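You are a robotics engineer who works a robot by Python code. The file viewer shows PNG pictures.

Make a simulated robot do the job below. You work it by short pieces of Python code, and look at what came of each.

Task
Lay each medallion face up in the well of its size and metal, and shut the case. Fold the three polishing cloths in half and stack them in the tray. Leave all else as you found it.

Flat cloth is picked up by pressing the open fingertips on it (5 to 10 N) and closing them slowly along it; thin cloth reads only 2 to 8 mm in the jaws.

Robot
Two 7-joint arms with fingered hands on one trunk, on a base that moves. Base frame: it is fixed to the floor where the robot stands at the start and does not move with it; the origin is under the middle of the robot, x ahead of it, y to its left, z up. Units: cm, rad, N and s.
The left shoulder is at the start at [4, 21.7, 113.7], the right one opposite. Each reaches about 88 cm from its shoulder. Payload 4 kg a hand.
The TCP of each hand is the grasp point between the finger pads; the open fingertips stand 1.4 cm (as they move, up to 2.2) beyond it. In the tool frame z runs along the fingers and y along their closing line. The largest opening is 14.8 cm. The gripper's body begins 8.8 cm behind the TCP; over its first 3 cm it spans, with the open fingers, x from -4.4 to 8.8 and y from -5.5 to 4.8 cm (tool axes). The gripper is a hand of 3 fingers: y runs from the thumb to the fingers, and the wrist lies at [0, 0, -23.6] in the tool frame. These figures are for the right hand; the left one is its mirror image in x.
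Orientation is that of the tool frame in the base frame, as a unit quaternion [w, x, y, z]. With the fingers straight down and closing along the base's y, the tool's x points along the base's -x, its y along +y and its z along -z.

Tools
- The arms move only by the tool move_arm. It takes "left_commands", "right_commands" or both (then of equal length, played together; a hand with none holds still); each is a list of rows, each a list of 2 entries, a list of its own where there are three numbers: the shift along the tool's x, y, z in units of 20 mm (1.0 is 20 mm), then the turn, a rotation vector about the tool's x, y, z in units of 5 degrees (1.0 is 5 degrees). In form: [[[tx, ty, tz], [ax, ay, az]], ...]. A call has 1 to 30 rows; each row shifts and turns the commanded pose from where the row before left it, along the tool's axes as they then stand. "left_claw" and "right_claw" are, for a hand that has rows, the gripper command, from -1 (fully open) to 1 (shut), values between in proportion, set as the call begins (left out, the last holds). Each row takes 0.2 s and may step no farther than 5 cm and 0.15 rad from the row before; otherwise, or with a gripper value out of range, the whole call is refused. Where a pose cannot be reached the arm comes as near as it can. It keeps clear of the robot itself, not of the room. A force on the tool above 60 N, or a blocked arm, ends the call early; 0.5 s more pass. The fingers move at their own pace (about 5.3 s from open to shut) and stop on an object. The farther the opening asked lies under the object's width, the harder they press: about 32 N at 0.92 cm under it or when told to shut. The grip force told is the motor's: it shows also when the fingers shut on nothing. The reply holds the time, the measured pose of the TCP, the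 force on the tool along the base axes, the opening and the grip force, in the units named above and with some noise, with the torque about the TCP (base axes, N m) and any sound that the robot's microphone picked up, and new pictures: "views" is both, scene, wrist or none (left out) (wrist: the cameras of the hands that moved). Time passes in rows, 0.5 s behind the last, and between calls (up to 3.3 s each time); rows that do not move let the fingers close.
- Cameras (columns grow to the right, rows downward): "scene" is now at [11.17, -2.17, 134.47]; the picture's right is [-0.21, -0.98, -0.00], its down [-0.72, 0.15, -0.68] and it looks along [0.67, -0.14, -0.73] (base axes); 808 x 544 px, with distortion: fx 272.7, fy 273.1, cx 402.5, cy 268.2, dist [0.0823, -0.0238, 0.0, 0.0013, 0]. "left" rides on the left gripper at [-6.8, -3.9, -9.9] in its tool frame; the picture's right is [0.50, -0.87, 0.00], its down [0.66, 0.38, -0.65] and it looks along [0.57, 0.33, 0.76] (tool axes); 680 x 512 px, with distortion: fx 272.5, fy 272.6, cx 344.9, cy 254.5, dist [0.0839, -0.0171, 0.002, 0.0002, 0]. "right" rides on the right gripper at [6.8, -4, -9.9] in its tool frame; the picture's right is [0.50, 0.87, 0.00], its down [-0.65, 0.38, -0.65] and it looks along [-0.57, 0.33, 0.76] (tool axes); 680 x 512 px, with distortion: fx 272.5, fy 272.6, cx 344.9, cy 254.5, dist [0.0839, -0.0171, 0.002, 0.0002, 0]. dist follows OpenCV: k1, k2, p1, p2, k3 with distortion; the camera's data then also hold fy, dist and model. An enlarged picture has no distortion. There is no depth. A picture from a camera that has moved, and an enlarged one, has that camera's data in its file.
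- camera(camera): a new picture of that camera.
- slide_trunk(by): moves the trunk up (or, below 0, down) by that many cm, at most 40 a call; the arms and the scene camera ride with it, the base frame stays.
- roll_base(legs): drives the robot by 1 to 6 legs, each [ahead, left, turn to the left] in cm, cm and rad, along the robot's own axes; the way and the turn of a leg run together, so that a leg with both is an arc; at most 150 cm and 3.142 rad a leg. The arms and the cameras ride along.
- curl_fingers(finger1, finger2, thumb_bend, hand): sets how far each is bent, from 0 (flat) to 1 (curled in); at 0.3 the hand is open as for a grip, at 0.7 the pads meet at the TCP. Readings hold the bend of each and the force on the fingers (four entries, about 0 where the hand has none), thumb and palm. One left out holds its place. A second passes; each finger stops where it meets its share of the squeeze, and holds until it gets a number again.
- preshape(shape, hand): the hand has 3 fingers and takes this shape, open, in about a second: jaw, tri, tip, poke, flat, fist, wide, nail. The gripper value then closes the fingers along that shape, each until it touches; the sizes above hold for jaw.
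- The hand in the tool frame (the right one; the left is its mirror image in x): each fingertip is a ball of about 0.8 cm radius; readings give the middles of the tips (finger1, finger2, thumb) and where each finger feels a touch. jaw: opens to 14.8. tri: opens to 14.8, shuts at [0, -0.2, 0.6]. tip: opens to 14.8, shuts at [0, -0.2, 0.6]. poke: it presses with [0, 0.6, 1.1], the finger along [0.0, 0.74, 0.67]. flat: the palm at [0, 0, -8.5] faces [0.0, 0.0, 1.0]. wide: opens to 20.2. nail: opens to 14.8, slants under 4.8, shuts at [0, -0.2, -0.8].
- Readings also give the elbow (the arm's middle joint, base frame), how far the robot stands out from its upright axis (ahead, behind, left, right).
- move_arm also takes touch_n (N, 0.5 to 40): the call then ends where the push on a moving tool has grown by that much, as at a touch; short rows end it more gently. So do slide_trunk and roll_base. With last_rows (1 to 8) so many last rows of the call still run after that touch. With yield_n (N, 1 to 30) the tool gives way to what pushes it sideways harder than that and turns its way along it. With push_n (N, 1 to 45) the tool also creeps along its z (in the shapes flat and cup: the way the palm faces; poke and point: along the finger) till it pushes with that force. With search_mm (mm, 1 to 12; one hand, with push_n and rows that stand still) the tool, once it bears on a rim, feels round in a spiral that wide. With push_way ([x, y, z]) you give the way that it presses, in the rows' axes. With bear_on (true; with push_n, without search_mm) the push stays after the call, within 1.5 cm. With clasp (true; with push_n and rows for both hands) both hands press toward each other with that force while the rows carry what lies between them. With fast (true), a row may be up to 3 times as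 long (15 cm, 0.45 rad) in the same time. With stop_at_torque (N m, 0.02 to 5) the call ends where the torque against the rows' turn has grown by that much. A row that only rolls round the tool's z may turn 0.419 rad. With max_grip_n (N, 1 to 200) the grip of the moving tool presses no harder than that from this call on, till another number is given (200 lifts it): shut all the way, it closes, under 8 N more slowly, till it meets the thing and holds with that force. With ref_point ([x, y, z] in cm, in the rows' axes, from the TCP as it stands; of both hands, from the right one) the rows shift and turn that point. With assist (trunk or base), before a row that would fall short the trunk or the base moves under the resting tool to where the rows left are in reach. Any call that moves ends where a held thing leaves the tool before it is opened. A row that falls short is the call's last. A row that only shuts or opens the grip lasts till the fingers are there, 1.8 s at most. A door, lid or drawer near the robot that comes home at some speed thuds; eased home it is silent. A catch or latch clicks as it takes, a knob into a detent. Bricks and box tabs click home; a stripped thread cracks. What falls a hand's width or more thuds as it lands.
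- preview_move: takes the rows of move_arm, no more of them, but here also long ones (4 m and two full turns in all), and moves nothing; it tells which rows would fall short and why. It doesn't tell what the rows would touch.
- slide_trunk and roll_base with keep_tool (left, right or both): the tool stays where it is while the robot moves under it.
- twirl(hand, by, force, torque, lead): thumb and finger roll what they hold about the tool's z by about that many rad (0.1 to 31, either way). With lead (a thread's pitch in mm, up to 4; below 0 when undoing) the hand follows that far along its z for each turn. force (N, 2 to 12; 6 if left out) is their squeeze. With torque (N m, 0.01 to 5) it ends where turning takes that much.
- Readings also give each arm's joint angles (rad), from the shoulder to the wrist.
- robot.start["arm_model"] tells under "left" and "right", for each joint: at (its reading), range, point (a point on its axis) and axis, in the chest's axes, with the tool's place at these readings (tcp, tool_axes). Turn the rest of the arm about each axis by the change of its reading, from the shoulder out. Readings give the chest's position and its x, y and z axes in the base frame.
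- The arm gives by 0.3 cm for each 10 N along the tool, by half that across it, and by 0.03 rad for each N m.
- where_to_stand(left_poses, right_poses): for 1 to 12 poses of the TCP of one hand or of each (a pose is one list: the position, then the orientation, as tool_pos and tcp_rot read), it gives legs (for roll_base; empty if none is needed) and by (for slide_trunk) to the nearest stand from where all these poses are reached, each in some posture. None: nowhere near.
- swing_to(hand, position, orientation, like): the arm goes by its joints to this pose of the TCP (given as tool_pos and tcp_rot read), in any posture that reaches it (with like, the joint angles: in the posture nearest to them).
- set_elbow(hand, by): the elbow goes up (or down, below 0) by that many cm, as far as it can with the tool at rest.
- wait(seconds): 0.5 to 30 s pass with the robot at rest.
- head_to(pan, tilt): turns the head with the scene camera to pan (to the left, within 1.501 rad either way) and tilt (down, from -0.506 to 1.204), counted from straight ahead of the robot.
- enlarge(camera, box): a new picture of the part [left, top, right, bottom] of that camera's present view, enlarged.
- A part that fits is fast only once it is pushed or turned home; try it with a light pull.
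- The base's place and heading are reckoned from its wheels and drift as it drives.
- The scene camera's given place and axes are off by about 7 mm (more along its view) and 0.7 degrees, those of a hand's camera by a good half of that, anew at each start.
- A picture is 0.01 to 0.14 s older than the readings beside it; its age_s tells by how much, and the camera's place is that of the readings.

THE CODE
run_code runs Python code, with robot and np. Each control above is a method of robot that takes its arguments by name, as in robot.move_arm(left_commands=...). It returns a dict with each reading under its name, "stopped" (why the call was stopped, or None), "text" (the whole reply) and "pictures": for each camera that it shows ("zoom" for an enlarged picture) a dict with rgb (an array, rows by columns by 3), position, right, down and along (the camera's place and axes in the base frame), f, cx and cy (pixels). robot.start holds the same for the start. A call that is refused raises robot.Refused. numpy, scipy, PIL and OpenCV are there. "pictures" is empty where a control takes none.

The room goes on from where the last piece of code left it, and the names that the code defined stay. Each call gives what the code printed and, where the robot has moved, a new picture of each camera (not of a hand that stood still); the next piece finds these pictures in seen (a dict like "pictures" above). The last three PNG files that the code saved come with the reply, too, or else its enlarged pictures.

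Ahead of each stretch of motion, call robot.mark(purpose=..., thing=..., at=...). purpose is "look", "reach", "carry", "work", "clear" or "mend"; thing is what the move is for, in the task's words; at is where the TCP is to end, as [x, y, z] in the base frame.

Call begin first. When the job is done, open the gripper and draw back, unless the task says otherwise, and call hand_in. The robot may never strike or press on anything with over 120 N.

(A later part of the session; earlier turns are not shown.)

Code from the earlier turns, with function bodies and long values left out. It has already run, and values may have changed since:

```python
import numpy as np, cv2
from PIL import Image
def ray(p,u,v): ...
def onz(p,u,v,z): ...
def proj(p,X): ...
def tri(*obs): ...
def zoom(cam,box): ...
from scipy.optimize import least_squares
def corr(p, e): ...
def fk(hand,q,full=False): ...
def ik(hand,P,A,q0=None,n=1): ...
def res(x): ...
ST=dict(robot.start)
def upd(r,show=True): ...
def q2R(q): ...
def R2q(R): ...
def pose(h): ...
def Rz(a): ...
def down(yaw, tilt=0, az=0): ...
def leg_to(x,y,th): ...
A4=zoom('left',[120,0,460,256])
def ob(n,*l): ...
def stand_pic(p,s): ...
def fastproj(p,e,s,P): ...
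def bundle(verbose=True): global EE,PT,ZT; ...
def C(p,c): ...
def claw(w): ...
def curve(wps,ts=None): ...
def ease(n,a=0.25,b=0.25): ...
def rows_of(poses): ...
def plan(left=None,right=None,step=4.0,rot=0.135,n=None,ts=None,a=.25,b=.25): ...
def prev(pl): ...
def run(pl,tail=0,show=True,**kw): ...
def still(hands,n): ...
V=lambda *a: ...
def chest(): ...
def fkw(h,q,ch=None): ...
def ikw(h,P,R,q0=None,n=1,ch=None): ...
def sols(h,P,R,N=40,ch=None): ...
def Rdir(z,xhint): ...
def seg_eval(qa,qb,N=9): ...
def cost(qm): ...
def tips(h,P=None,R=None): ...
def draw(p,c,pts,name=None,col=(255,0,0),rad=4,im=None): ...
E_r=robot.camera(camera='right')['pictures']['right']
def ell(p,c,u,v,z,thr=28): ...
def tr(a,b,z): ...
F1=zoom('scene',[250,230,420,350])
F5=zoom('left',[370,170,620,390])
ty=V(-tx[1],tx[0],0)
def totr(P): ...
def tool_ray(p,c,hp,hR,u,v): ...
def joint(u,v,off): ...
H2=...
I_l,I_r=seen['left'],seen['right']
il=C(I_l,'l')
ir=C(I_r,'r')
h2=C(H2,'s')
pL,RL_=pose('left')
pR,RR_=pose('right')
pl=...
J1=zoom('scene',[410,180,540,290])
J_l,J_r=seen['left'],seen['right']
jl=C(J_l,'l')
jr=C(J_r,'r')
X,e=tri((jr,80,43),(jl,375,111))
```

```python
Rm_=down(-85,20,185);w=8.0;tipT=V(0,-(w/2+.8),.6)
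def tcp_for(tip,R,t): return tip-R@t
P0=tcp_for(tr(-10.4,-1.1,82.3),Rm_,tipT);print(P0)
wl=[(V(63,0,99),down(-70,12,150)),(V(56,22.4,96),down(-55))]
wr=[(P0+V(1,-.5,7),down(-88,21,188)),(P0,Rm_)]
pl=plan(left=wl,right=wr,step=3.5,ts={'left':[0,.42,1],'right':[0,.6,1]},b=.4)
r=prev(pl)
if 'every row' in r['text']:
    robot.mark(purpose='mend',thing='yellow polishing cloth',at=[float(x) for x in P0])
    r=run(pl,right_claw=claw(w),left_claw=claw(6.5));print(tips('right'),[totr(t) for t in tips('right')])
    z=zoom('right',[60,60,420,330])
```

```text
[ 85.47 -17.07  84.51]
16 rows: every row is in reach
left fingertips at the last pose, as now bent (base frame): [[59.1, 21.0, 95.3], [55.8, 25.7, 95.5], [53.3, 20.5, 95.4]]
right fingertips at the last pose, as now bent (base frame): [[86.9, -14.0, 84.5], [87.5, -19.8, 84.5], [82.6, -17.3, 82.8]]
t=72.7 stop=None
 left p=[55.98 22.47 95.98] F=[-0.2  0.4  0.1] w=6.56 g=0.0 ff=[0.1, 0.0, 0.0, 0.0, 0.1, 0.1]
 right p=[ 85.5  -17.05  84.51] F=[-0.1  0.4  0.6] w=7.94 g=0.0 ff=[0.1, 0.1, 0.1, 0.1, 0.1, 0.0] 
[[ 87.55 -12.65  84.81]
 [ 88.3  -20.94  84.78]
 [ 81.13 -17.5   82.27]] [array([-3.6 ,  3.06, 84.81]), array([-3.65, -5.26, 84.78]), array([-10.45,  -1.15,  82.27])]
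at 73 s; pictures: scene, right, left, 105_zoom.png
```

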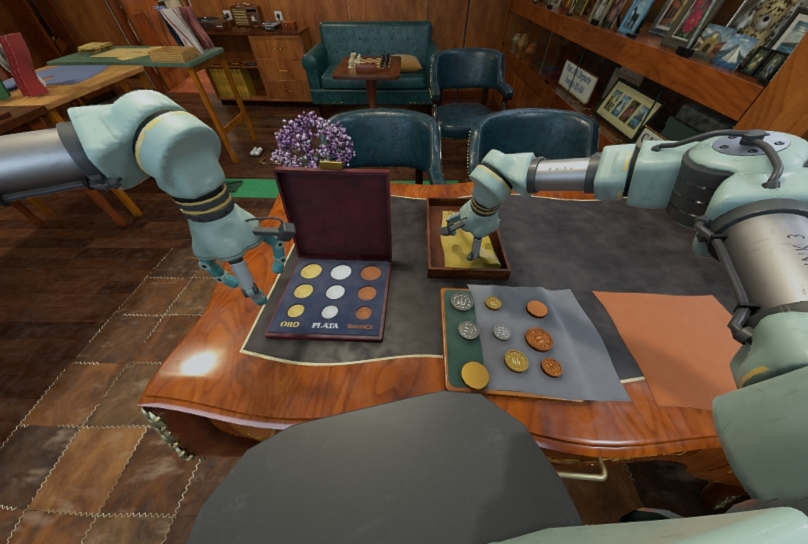

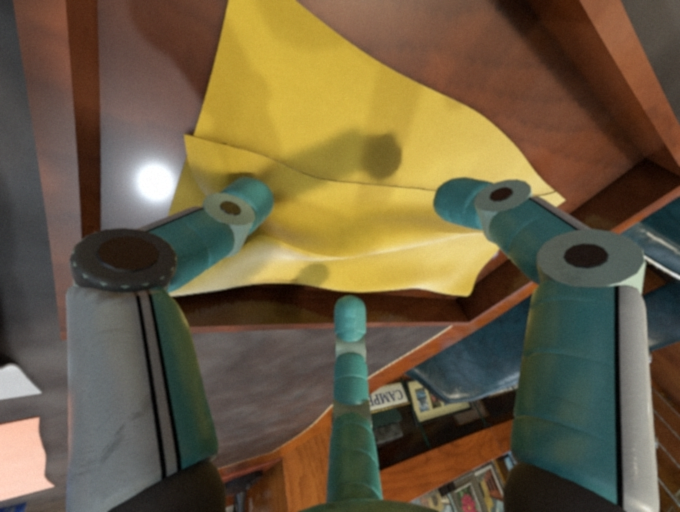

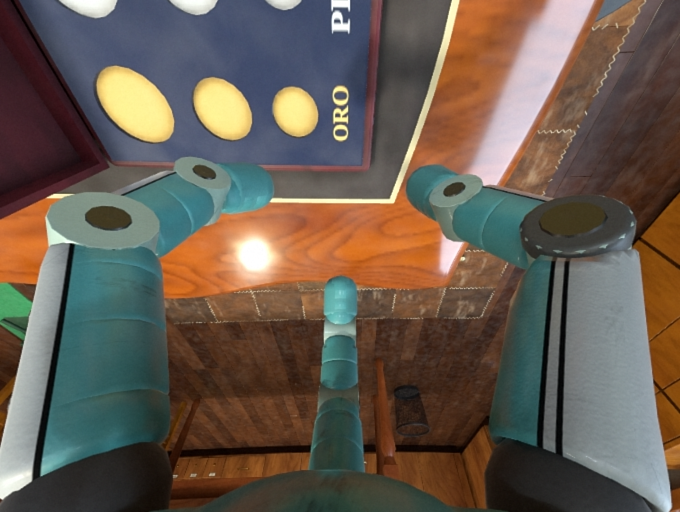

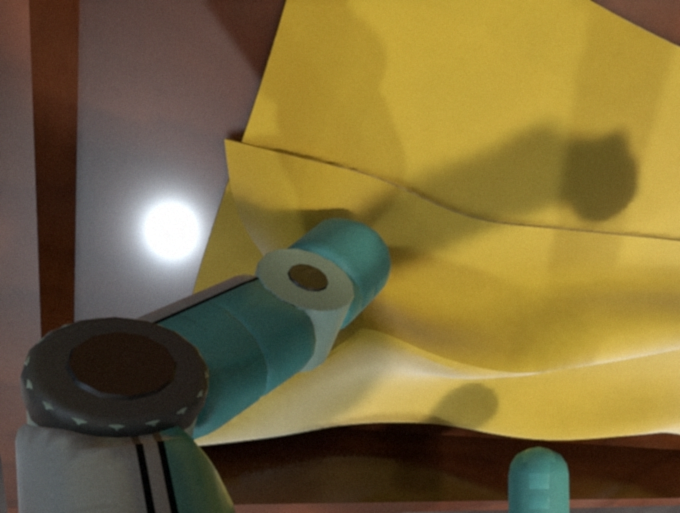

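```python
K_l=seen['left'];K1=zoom('left',[40,0,480,215])
p,R=pose('right')
pl=plan(right=[(p+V(0,0,-1.3),Rm_)],n=8,a=.01,b=.01)
r=run(pl,touch_n=3);print(tips('right')[2])
p,R=pose('right')
pl=plan(right=[(p+ty*2.6+V(0,0,.02),Rm_)],n=7)
r=run(pl,push_n=2);print(tips('right')[2])
z=zoom('scene',[410,180,540,290])
```

```text
t=74.9 stop=stopped in row 8 (right hand): the force on the tool changed by as much as was asked; the commanded pose now lies on the row's line, as far along as the tool got
 left p=[56.   22.46 95.95] F=[-0.2  0.5 -0.2] w=6.56 g=0.0 ff=[0.0, 0.0, 0.1, 0.1, 0.1, 0.1]
 right p=[ 85.45 -17.09  83.71] F=[ 0.8 -0.2  1.2] w=7.97 g=0.1 ff=[0.1, 0.0, 0.0, 0.1, 0.1, 0.0] 
[ 81.07 -17.52  81.49]
t=76.7 stop=None
 left p=[55.96 22.47 95.98] F=[-0.1  0.9 -0.7] w=6.56 g=0.1 ff=[0.0, 0.0, 0.0, 0.1, 0.0, 0.0]
 right p=[ 85.22 -14.56  83.78] F=[ 0.4 -0.6  2.3] w=8.03 g=0.1 ff=[0.1, 0.0, 0.0, 0.0, 0.0, 0.0] 
[ 80.85 -14.97  81.54]
at 77 s; pictures: scene, right, 107_zoom.png, 110_zoom.png
```

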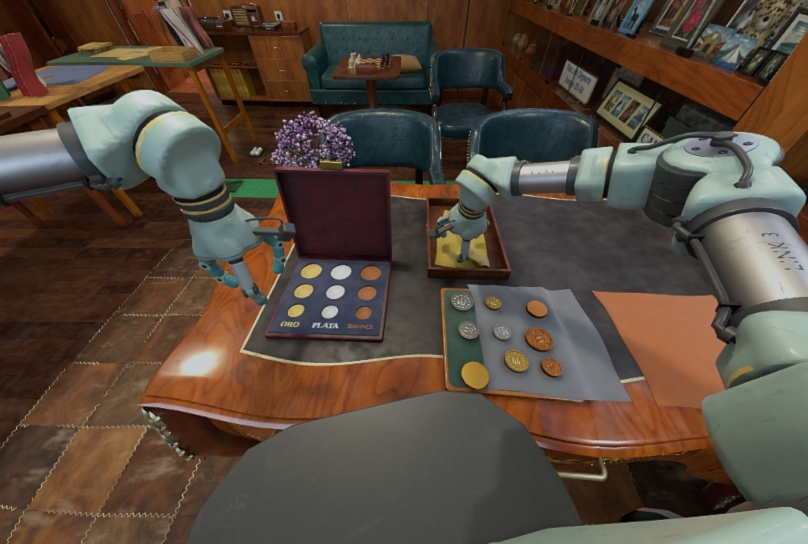

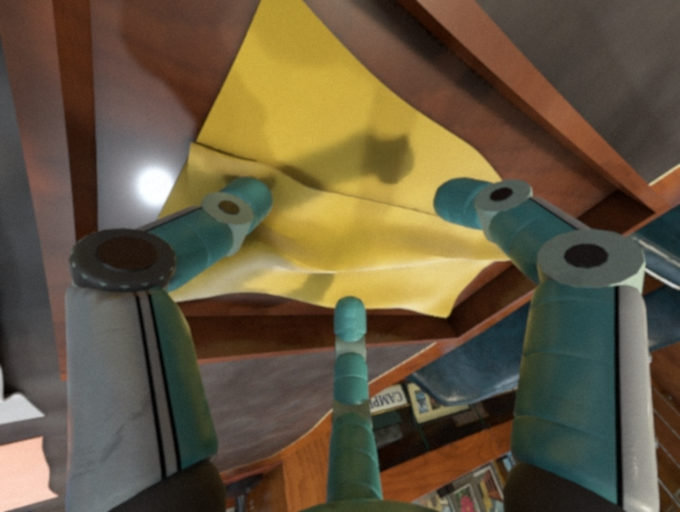

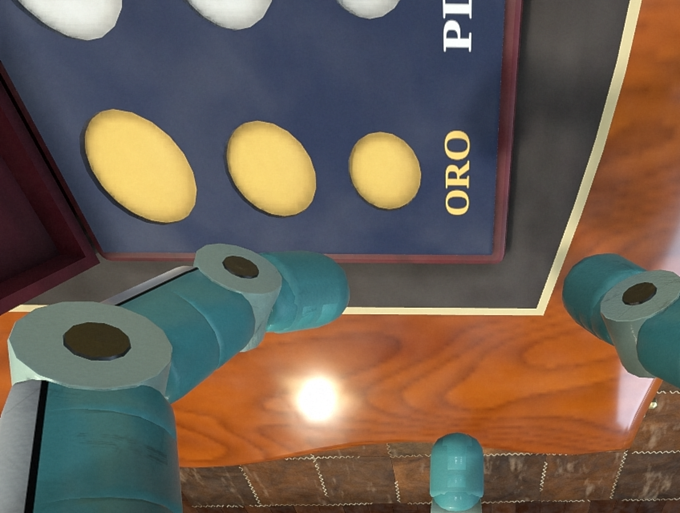

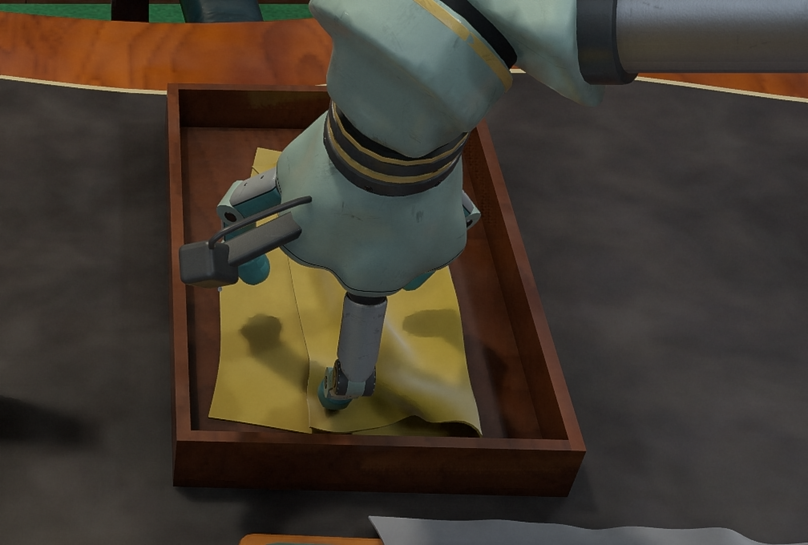

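```python
p,R=pose('right');Rv=down(-85)
pl=plan(right=[(p+V(-.3,0,1.8),down(-85,17,185)),(tr(-9.3,-1.0,87.3),Rv)],step=1.5,ts=[0,.3,1])
robot.mark(purpose='mend',thing='yellow polishing cloth',at=[float(x) for x in tr(-9.3,-1,83)])
r=run(pl,right_claw=claw(5))
M_r=seen['right'];M1=zoom('scene',[425,215,520,285]);M2=zoom('right',[130,40,450,290])
```

```text
t=78.4 stop=None
 left p=[55.98 22.48 95.97] F=[-0.3  0.3 -0.5] w=6.56 g=0.0 ff=[0.0, 0.0, 0.0, 0.0, 0.0, 0.0]
 right p=[ 82.3  -17.11  87.18] F=[ 0.5 -0.3  0. ] w=5.06 g=0.0 ff=[0.0, 0.0, 0.0, 0.0, 0.1, 0.0]
at 78 s; pictures: scene, right, 113_zoom.png, 114_zoom.png
```

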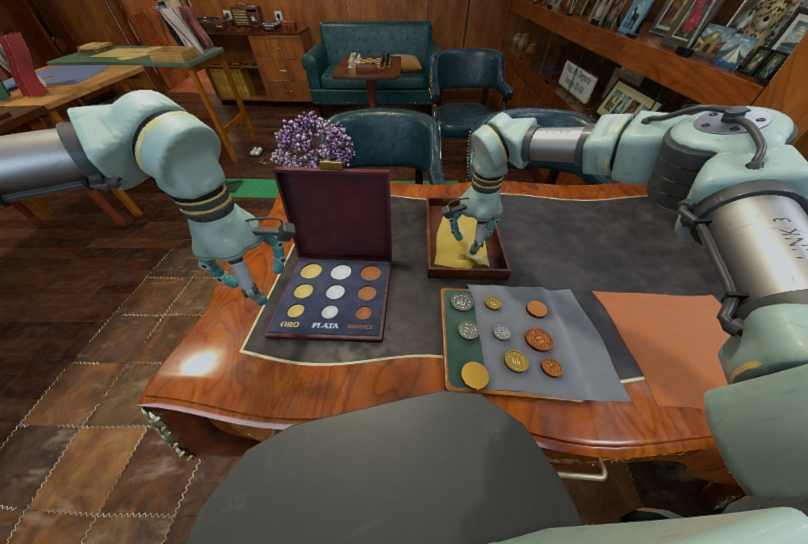

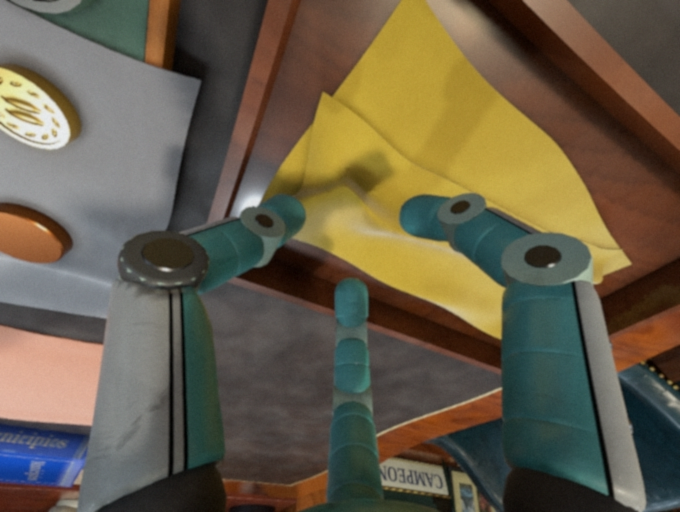

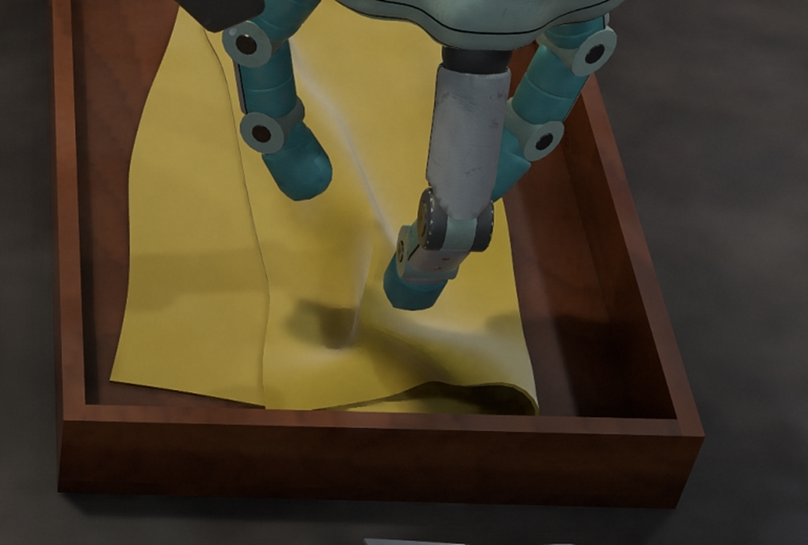

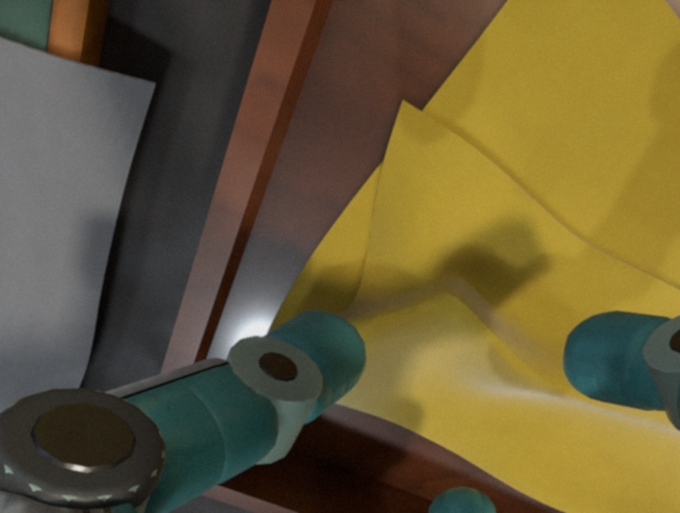

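```python
m1=C(M1,'s');m2=C(M2,'r');mr=C(M_r,'r')
for n,a,b in[('peak',(345,347),(452,279)),('arch',(425,381),(352,315)),('top corner',(266,409),(402,100)),('ridge',(390,235),(510,392)),('ridge2',(372,225),(520,350))]:
    X,e=tri((m1,*a),(m2,*b));print(n,totr(X),e)
print('lower corner',totr(onz(m1,109,380,80.6)),'fold',totr(onz(m1,538,405,81.2)))
# epipolar line of the arch
o,d=ray(m1,425,381);print([(round(z,1),proj(m2,o+d*(z-o[2])/d[2])[0],totr(o+d*(z-o[2])/d[2])) for z in(81.5,82.5,83.5)])
```

```text
peak [-9.89 -0.08 81.16] [0.25, 0.25]
arch [-11.99  -2.33  81.73] [0.17, 0.17]
top corner [-13.13   3.07  81.25] [0.04, 0.04]
ridge [-7.56 -1.18 84.12] [0.02, 0.02]
ridge2 [-8.22 -0.02 84.85] [0.38, 0.38]
lower corner [-11.36   8.19  80.6 ] fold [-12.58  -5.91  81.2 ]
[(81.5, array([358.21, 304.31]), array([-11.89,  -2.24,  81.5 ])), (82.5, array([325.45, 296.9 ]), array([-12.87,  -1.93,  82.5 ])), (83.5, array([286.98, 288.2 ]), array([-13.85,  -1.62,  83.5 ]))]
at 78 s; pictures: none, as the robot has not moved
```

```python
Rv=down(-145)
pl=plan(right=[(tr(-10.1,-1.8,84.2),down(-140)),(tr(-10.2,-1.9,82.25),Rv)],step=1.2,ts=[0,.72,1],rot=.14)
r=run(pl,right_claw=claw(4.6))
r=run(still(['right'],8),right_claw=1,max_grip_n=15);print(ST['right_bend'],ST['right_fingertips'])
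p,R=pose('right')
r=run(plan(right=[(p+V(0,0,1.6)+ty*.8,Rv)],n=4),tail=1)
z=zoom('scene',[425,215,520,285]);z=zoom('right',[130,40,500,320])
```

```text
t=81.2 stop=None
 left p=[55.97 22.46 95.98] F=[-0.1  0.6 -0.6] w=6.56 g=0.1 ff=[0.0, 0.0, 0.1, 0.0, 0.0, 0.0]
 right p=[ 81.47 -18.32  82.27] F=[ 0.4 -0.3  1.2] w=4.61 g=0.1 ff=[0.0, 0.1, 0.1, 0.1, 0.0, 0.0] 
t=85.1 stop=None
 left p=[55.95 22.48 95.98] F=[-0.3  0.3 -0.7] w=6.56 g=0.0 ff=[0.0, 0.0, 0.1, 0.0, 0.1, 0.0]
 right p=[ 81.42 -18.28  82.41] F=[ 0.1 -0.2  4.1] w=0.00 g=15.3 ff=[0.1, 0.1, 0.1, 0.1, 0.1, 0.0] 
[0.7, 0.7, 0.7] [[0.57, 0.45, 0.77], [-0.52, 0.5, 0.66], [0.0, -1.07, 0.72]]
t=86.3 stop=None
 left p=[55.97 22.47 95.99] F=[-0.3  0.3 -0.4] w=6.56 g=0.1 ff=[0.1, 0.0, 0.0, 0.0, 0.0, 0.0]
 right p=[ 81.32 -17.55  83.8 ] F=[ 0.4  0.  -0.2] w=0.00 g=15.0 ff=[0.0, 0.0, 0.0, 0.0, 0.0, 0.0]
at 86 s; pictures: scene, right, 119_zoom.png, 120_zoom.png
```

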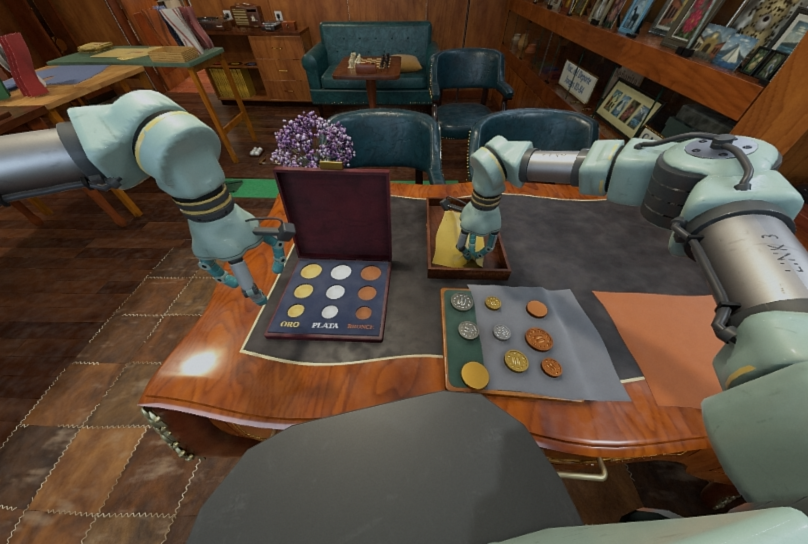

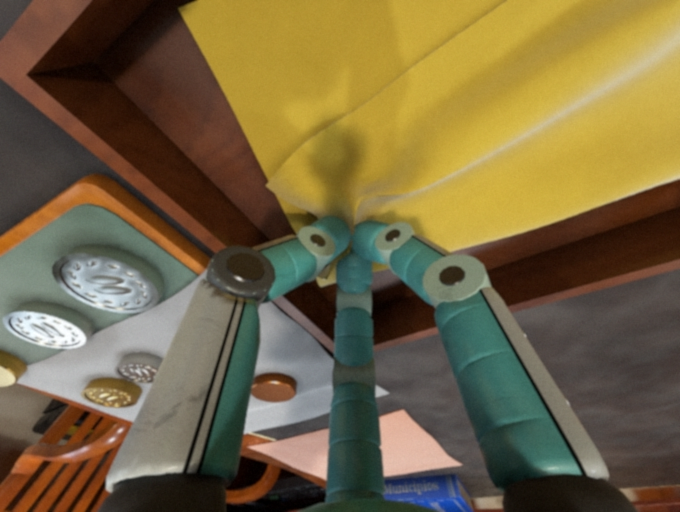

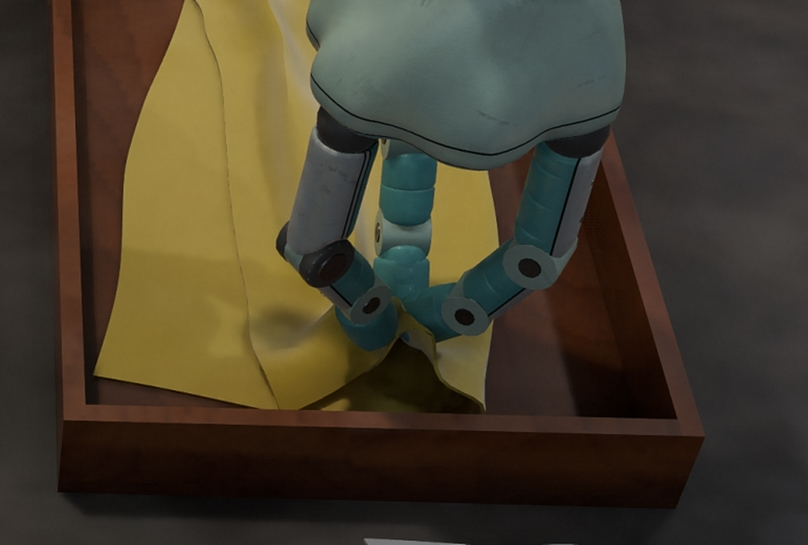

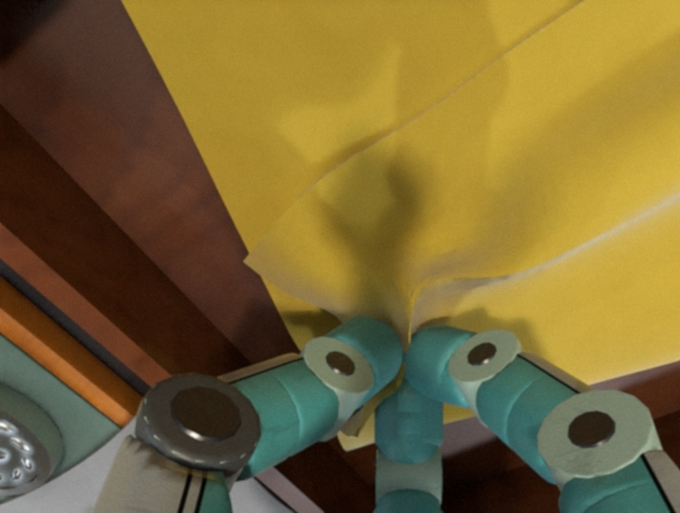

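```python
Rw=down(-145,30,270)
pl=plan(right=[(tr(-10.2,-0.3,85.2),down(-145,18,270)),(tr(-10.0,2.6,85.0),Rw)],step=.8,ts=[0,.45,1],rot=.08)
r=prev(pl)
if 'every row' in r['text']:
    r=run(pl,tail=1)
    N_r=seen['right'];N1=zoom('scene',[415,205,520,285]);N2=zoom('right',[130,20,560,340])
```

```text
11 rows: every row is in reach
right fingertips at the last pose, as now bent (base frame): [[82.0, -13.4, 84.3], [81.1, -13.9, 84.2], [80.7, -12.6, 84.8]]
t=89.0 stop=None
 left p=[55.99 22.45 95.98] F=[-0.2  0.3 -0.7] w=6.56 g=0.0 ff=[0.0, 0.0, 0.1, 0.1, 0.1, 0.0]
 right p=[ 81.31 -13.72  85.  ] F=[ 0.7 -0.8 -0.9] w=0.00 g=14.9 ff=[0.0, 0.0, 0.1, 0.0, 0.0, 0.0]
at 89 s; pictures: scene, right, 124_zoom.png, 125_zoom.png
```

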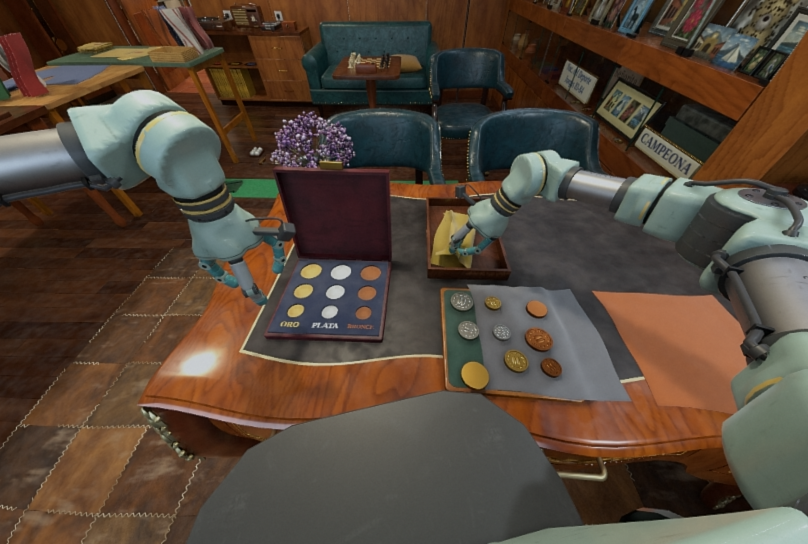

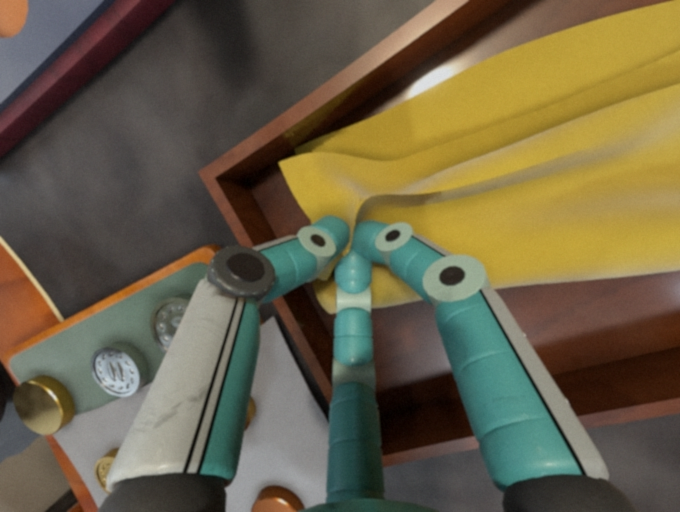

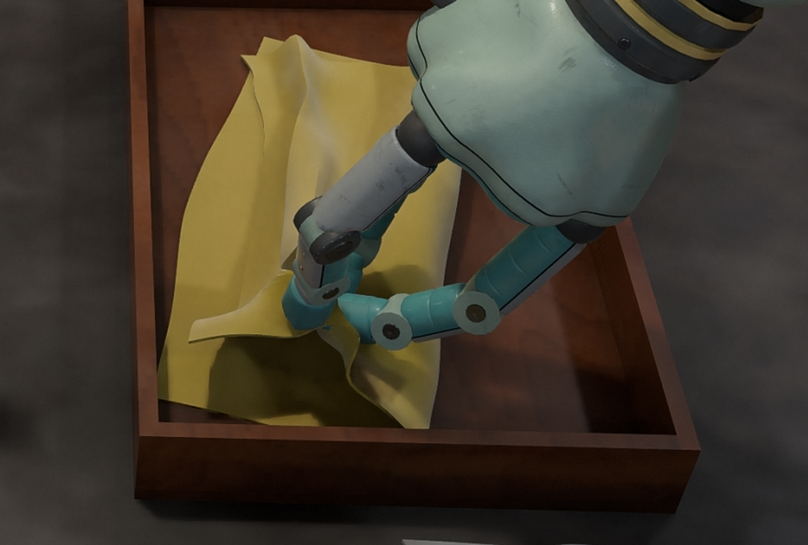

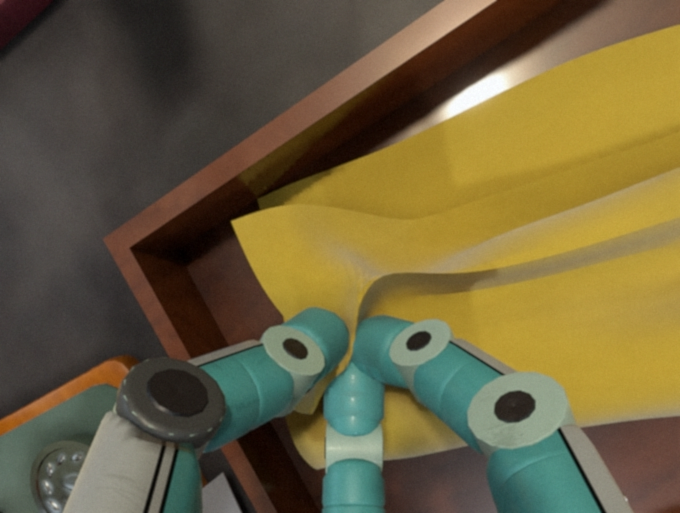

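```python
Rw=down(-145,17,270)
pl=plan(right=[(tr(-9.7,3.9,84.4),down(-145,28,270)),(tr(-9.5,4.0,83.2),Rw)],step=.6,ts=[0,.5,1],rot=.07)
r=run(pl)
r=run(still(['right'],8),right_claw=claw(5))
robot.mark(purpose='clear',thing='yellow polishing cloth',at=[float(x) for x in tr(-9,-3,95)])
p,R=pose('right')
pl=plan(right=[(p+V(0,-.5,4),Rw),(tr(-9,-3,95),down(-125,10,240))],step=2.4,ts=[0,.3,1])
r=run(pl)
O_r=seen['right'];O1=zoom('scene',[415,195,520,285])
```

```text
t=91.0 stop=None
 left p=[55.98 22.47 95.97] F=[-0.3  0.4 -0.6] w=6.56 g=0.0 ff=[0.0, 0.0, 0.0, 0.1, 0.0, 0.0]
 right p=[ 81.59 -12.24  83.25] F=[-0.1 -0.7 -0.1] w=0.00 g=14.6 ff=[0.0, 0.0, 0.1, 0.1, 0.0, 0.1] 
t=93.4 stop=None
 left p=[55.98 22.47 95.98] F=[-0.2  0.3 -0.5] w=6.56 g=0.1 ff=[0.0, 0.0, 0.1, 0.0, 0.1, 0.0]
 right p=[ 81.59 -12.25  83.26] F=[ 0.  -0.4  0.1] w=4.96 g=0.0 ff=[0.0, 0.1, 0.0, 0.0, 0.0, 0.0] 
t=95.6 stop=None
 left p=[55.99 22.46 95.97] F=[ 0.   0.7 -0.5] w=6.56 g=0.2 ff=[0.0, 0.1, 0.1, 0.0, 0.0, 0.0]
 right p=[ 82.7  -19.18  94.98] F=[ 0.1 -0.2  0.1] w=4.96 g=0.0 ff=[0.0, 0.1, 0.0, 0.1, 0.1, 0.0]
at 96 s; pictures: scene, right, 130_zoom.png
```

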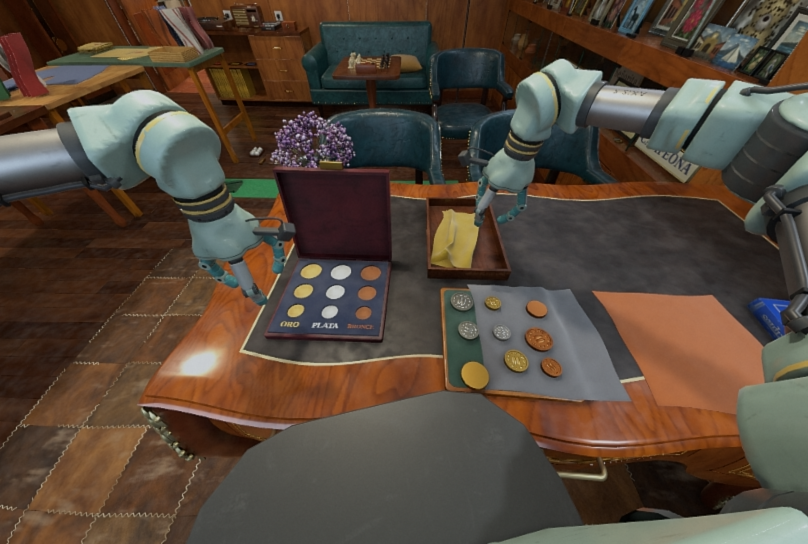

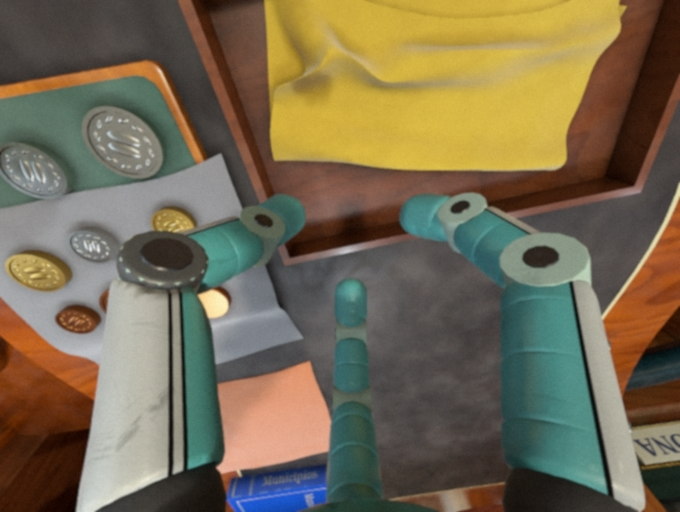

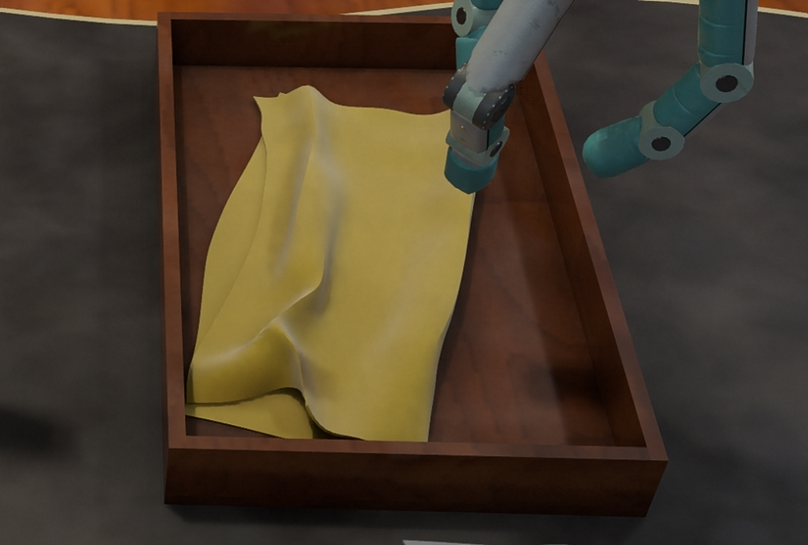

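```python
L=leg_to(16.0,-24,-10);print(L)
robot.mark(purpose='reach',thing='large silver medallion',at=[67.1,-15.3,96])
r=upd(robot.roll_base(legs=[L]));print(ST['robot x, y, heading'],ST['left_joint angles'])
P_s,P_l,P_r=seen['scene'],seen['left'],seen['right']
```

```text
[-1.4875851190815086, -13.817504441270763, -0.515532925199433]
t=97.9 stop=None
 left p=[ 66.6  -15.57  96.01] F=[-0.1  1.5  0. ] w=6.56 g=0.0 ff=[0.0, 0.0, 0.0, 0.0, 0.0, 0.1]
 right p=[ 68.93 -65.    94.96] F=[ 0.3 -0.2 -0.3] w=4.96 g=0.2 ff=[0.0, 0.1, 0.1, 0.0, 0.0, 0.0] 
[16.35, -23.8, -0.179] [1.827, 0.653, -1.749, 1.833, -1.948, 1.812, -2.286]
at 98 s; pictures: scene, right, left
```

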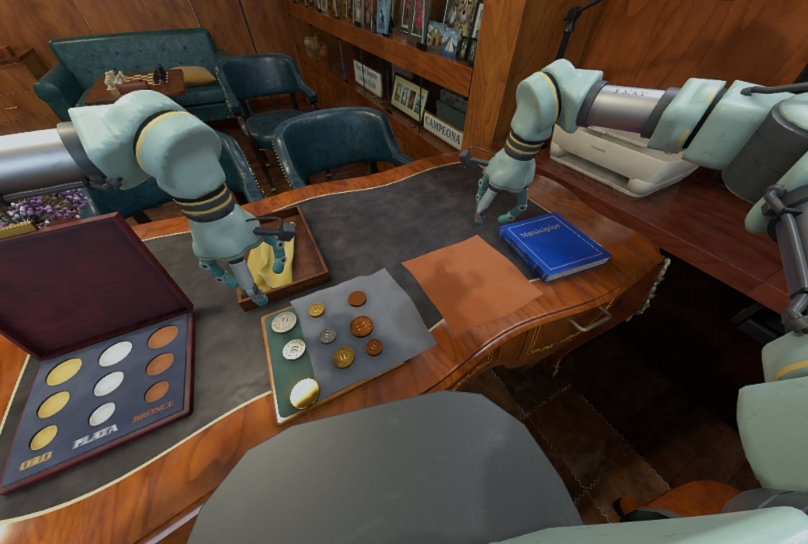

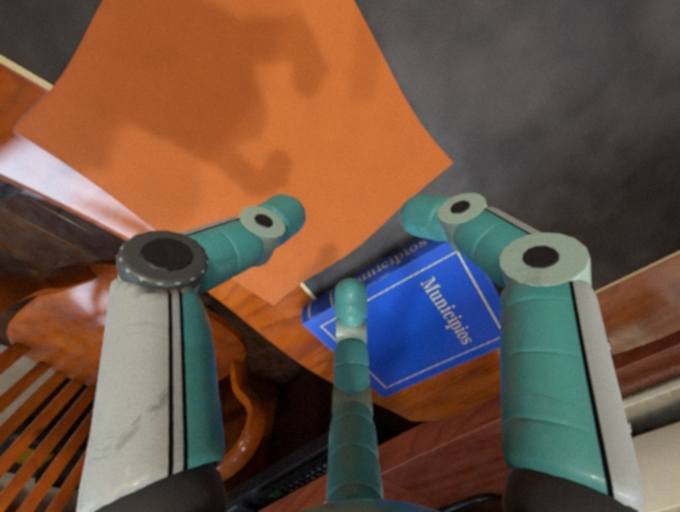

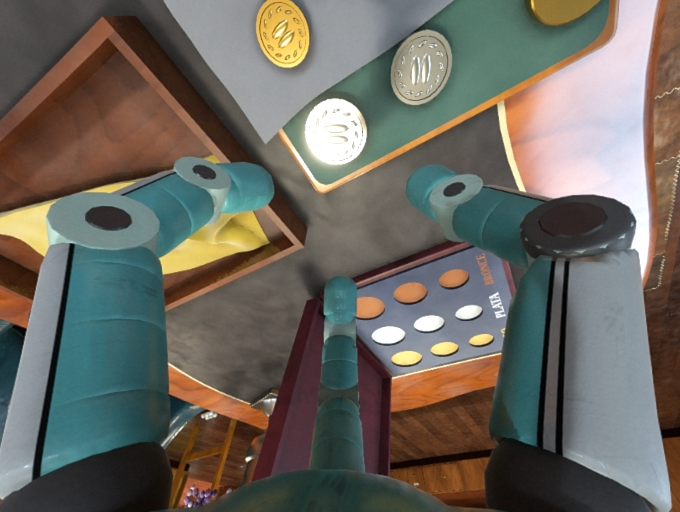

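```python
P1=zoom('left',[240,0,470,175]);P2=zoom('left',[330,240,530,390])
robot.mark(purpose='look',thing='case and medallions',at=[66.6,-15.6,96])
r=upd(robot.head_to(pan=0.5,tilt=0.9),False)
Q_s=r['pictures']['scene']
u=proj(C(Q_s,'s'),np.array([[52,27,82],[79,29,82],[79,2,82],[54,0,82]]));print(u)
Q1=zoom('scene',[u[:,0].min()-8,u[:,1].min()-8,u[:,0].max()+8,u[:,1].max()+8])
u=proj(C(Q_s,'s'),np.array([[47,-13,82],[71,-11,82],[71,-35,82],[50,-35,82]]));print(u)
Q2=zoom('scene',[u[:,0].min()-8,u[:,1].min()-8,u[:,0].max()+8,u[:,1].max()+8])
Image.fromarray(F1['rgb']).save('a.png');Image.fromarray(Q1['rgb']).save('b.png');Image.fromarray(Q2['rgb']).save('c.png')
```

```text
[[241.95 270.58]
 [298.69 198.87]
 [385.68 218.61]
 [353.21 294.08]]
[[398.89 341.14]
 [423.36 250.41]
 [526.83 274.8 ]
 [520.51 364.22]]
at 99 s; pictures: scene, a.png, b.png, c.png
```

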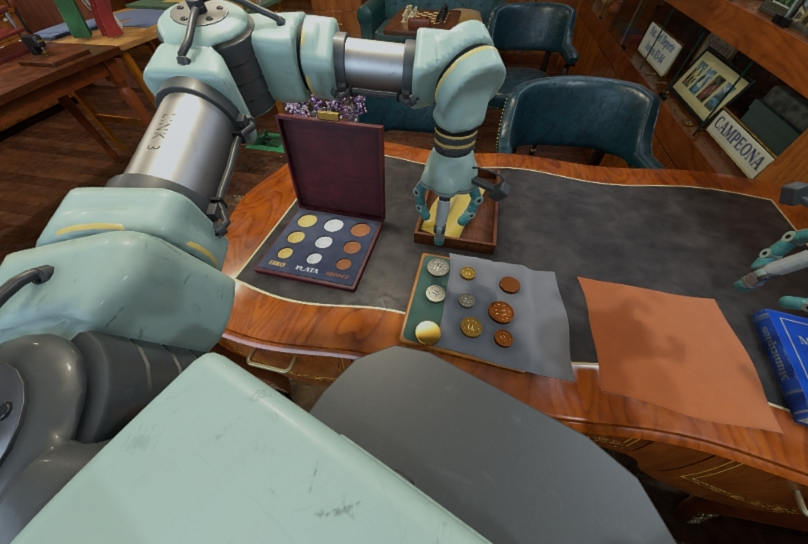

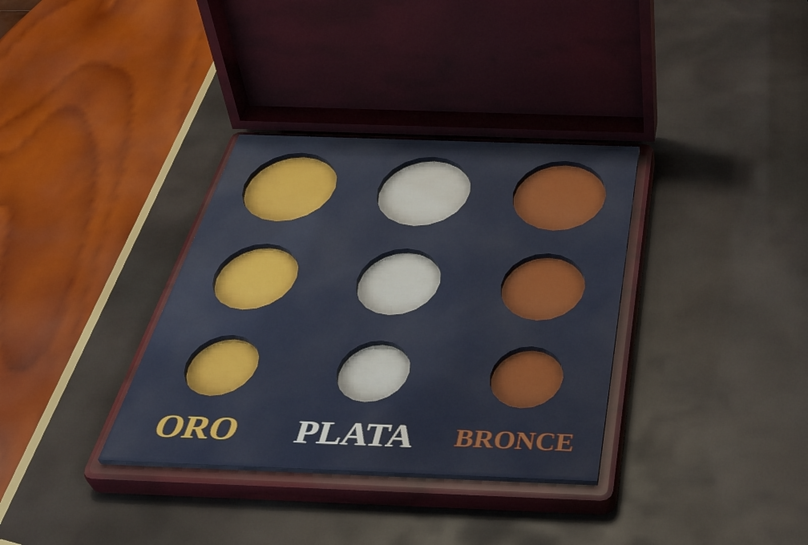

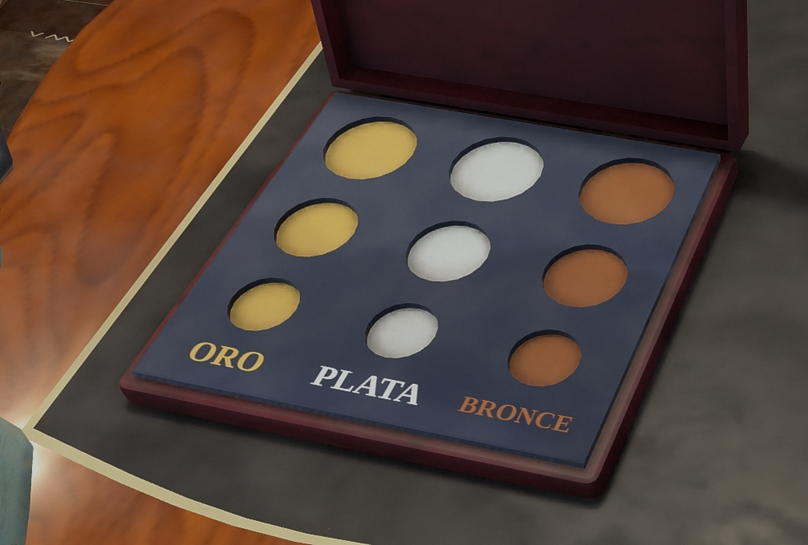

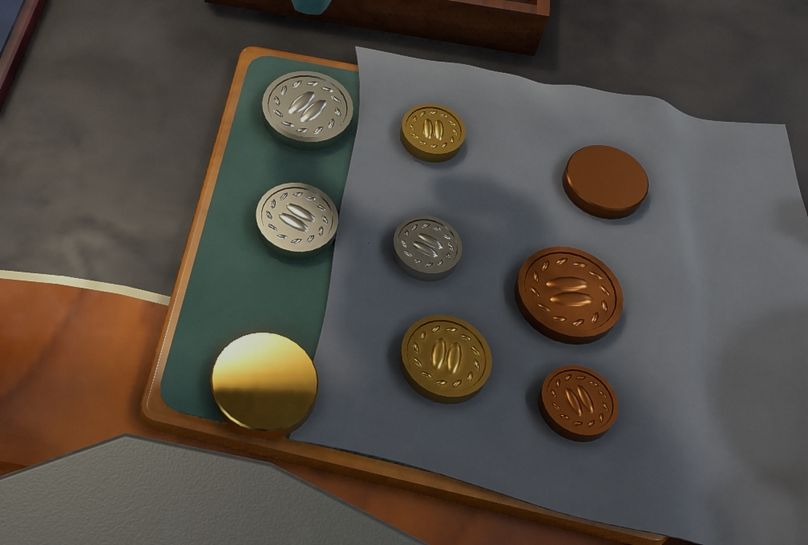

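```python
from scipy.ndimage import map_coordinates, gaussian_filter1d, gaussian_filter
def back(p,uv,z):
    uv=np.asarray(uv,float).reshape(-1,1,2);K=np.array([[p['f'],0,p['cx']],[0,p.get('fy',p['f']),p['cy']],[0,0,1.]])
    xy=cv2.undistortPointsIter(uv,K,np.array(p['dist'],float) if 'dist' in p else np.zeros(5),None,None,(3,30,1e-9))[:,0]
    d=np.array(p['along'])+xy[:,:1]*np.array(p['right'])+xy[:,1:]*np.array(p['down']);o=np.array(p['position'])
    return o+d*((z-o[2])/d[:,2])[:,None]
def well_edges(p,c,r,z,N=72,lo=.55,hi=1.3):
    im=p['rgb'].astype(float);ch=gaussian_filter(im[...,0],.8);H,W=ch.shape;out=[]
    rr=np.linspace(lo*r,hi*r,90)
    for a in np.linspace(0,2*np.pi,N,endpoint=False):
        uv=proj(p,np.c_[c[0]+rr*np.cos(a),c[1]+rr*np.sin(a),rr*0+z])
        if uv.min()<2 or uv[:,0].max()>W-3 or uv[:,1].max()>H-3:continue
        s=map_coordinates(ch,[uv[:,1],uv[:,0]],order=1);g=-gaussian_filter1d(s,1.5,order=1);i=g.argmax()
        if i<6 or i>83 or s[max(i-8,0)]-s[min(i+8,89)]<22:continue
        w=np.clip(g[i-5:i+6]-.5*g[i],0,None);t=(w*np.arange(i-5,i+6)).sum()/w.sum()
        out.append([np.interp(t,np.arange(90),uv[:,k]) for k in(0,1)])
    return np.array(out)
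def fit_well(p,c,r,z,dep=None,fixr=False):
    c=np.array(c[:2],float)
    for it in range(3):
        uv=well_edges(p,c,r,z-.1,lo=(.45,.6,.7)[it],hi=(1.4,1.3,1.2)[it])
        if len(uv)<20:return None
        T=back(p,uv,z)[:,:2];D=(back(p,uv,z-1)[:,:2]-T)
        def f(x):
            return np.maximum(np.linalg.norm(T-x[:2],axis=1),np.linalg.norm(T+D*(x[3] if dep is None else dep)-x[:2],axis=1))-(r if fixr else x[2])
        s=least_squares(f,[*c,r,.35],loss='cauchy',f_scale=.02);c=s.x[:2]
        if not fixr:r=float(np.clip(s.x[2],1.3,2.8))
    return dict(c=c,r=r,dep=s.x[3],n=len(uv),inl=int((abs(s.fun)<.04).sum()),rms=float(np.median(abs(s.fun))))
ZC_=81.8
W0={}
for m,y in(('G',21.5),('S',13.9),('B',6.3)):
    for s,x,rr in(('s',60.0,1.7),('m',66.0,2.05),('l',72.3,2.45)):
        W0[m+s]=(V(x+(21.5-y)*.055,y+(x-60)*.095),rr)
for nm,p,c in(('F1',F1,'s'),('Q1',Q1,'s'),('K1',K1,'l'),('F5',F5,'l'),('P2',P2,'l'),('A4',A4,'l'),('E_r',E_r,'r')):
    print(nm)
    for k,(c0,rr) in W0.items():
        f=fit_well(C(p,c),c0,rr,ZC_)
        if f and f['inl']>25:print('  ',k,f['c'],'r %.3f dep %.2f'%(f['r'],f['dep']),f['n'],f['inl'],round(f['rms'],3))
```

```text
F1
   Gs [59.72 21.48] r 1.784 dep 0.35 72 72 0.006
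   Gm [65.31 21.98] r 2.176 dep 0.34 72 72 0.006
   Gl [71.7  22.55] r 2.574 dep 0.34 72 72 0.006
   Ss [60.4  13.89] r 1.784 dep 0.35 72 72 0.005
   Sm [65.99 14.4 ] r 2.184 dep 0.36 72 72 0.006
   Sl [72.37 14.97] r 2.581 dep 0.35 72 72 0.005
   Bs [61.06  6.31] r 1.776 dep 0.33 72 72 0.004
   Bm [66.65  6.82] r 2.176 dep 0.34 72 72 0.006
   Bl [73.03  7.39] r 2.566 dep 0.33 72 72 0.006
Q1
   Gs [59.99 21.16] r 1.785 dep 0.36 72 72 0.008
   Gm [65.58 21.63] r 2.175 dep 0.34 72 72 0.007
   Gl [71.97 22.16] r 2.571 dep 0.34 72 72 0.006
   Ss [60.62 13.57] r 1.784 dep 0.35 72 72 0.005
   Sm [66.2  14.04] r 2.178 dep 0.34 72 72 0.006
   Sl [72.6  14.58] r 2.577 dep 0.35 72 72 0.006
   Bs [61.23  5.97] r 1.775 dep 0.34 72 70 0.006
   Bm [66.83  6.44] r 2.174 dep 0.35 72 72 0.007
   Bl [73.21  6.98] r 2.565 dep 0.33 72 72 0.007
K1
   Gs [59.71 21.39] r 1.793 dep 0.41 72 72 0.006
   Gm [65.28 21.88] r 2.177 dep 0.34 72 72 0.006
   Gl [71.66 22.46] r 2.572 dep 0.34 72 72 0.007
F5
   Gl [71.67 22.54] r 2.581 dep 0.33 48 45 0.009
   Sl [72.36 14.95] r 2.580 dep 0.33 72 72 0.008
   Bs [61.22  6.38] r 1.943 dep 0.79 40 36 0.013
P2
   Gs [59.98 21.09] r 1.760 dep 0.33 72 71 0.006
   Gm [65.57 21.59] r 2.167 dep 0.33 72 72 0.008
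   Gl [71.98 22.14] r 2.564 dep 0.33 72 71 0.007
   Ss [60.6  13.49] r 1.769 dep 0.33 72 71 0.006
   Sm [66.2  13.97] r 2.169 dep 0.33 72 71 0.006
   Sl [72.6  14.53] r 2.575 dep 0.34 72 71 0.006
   Bs [61.23  5.87] r 1.754 dep 0.30 72 66 0.005
   Bm [66.82  6.36] r 2.161 dep 0.32 72 67 0.007
   Bl [73.21  6.91] r 2.556 dep 0.32 54 51 0.009
A4
   Gs [59.72 21.46] r 1.778 dep 0.32 72 71 0.005
   Gm [65.3  21.94] r 2.163 dep 0.27 72 64 0.008
   Ss [60.4  13.89] r 1.789 dep 0.37 72 72 0.004
   Sm [65.99 14.32] r 2.128 dep -0.00 72 60 0.009
E_r
   Sm [65.93 14.35] r 2.127 dep -0.00 53 51 0.005
   Sl [72.31 14.87] r 2.568 dep 0.33 72 72 0.007
   Bm [66.62  6.89] r 2.080 dep 0.10 44 43 0.013
   Bl [72.98  7.37] r 2.580 dep 0.34 57 48 0.012
at 99 s; pictures: none, as the robot has not moved
```

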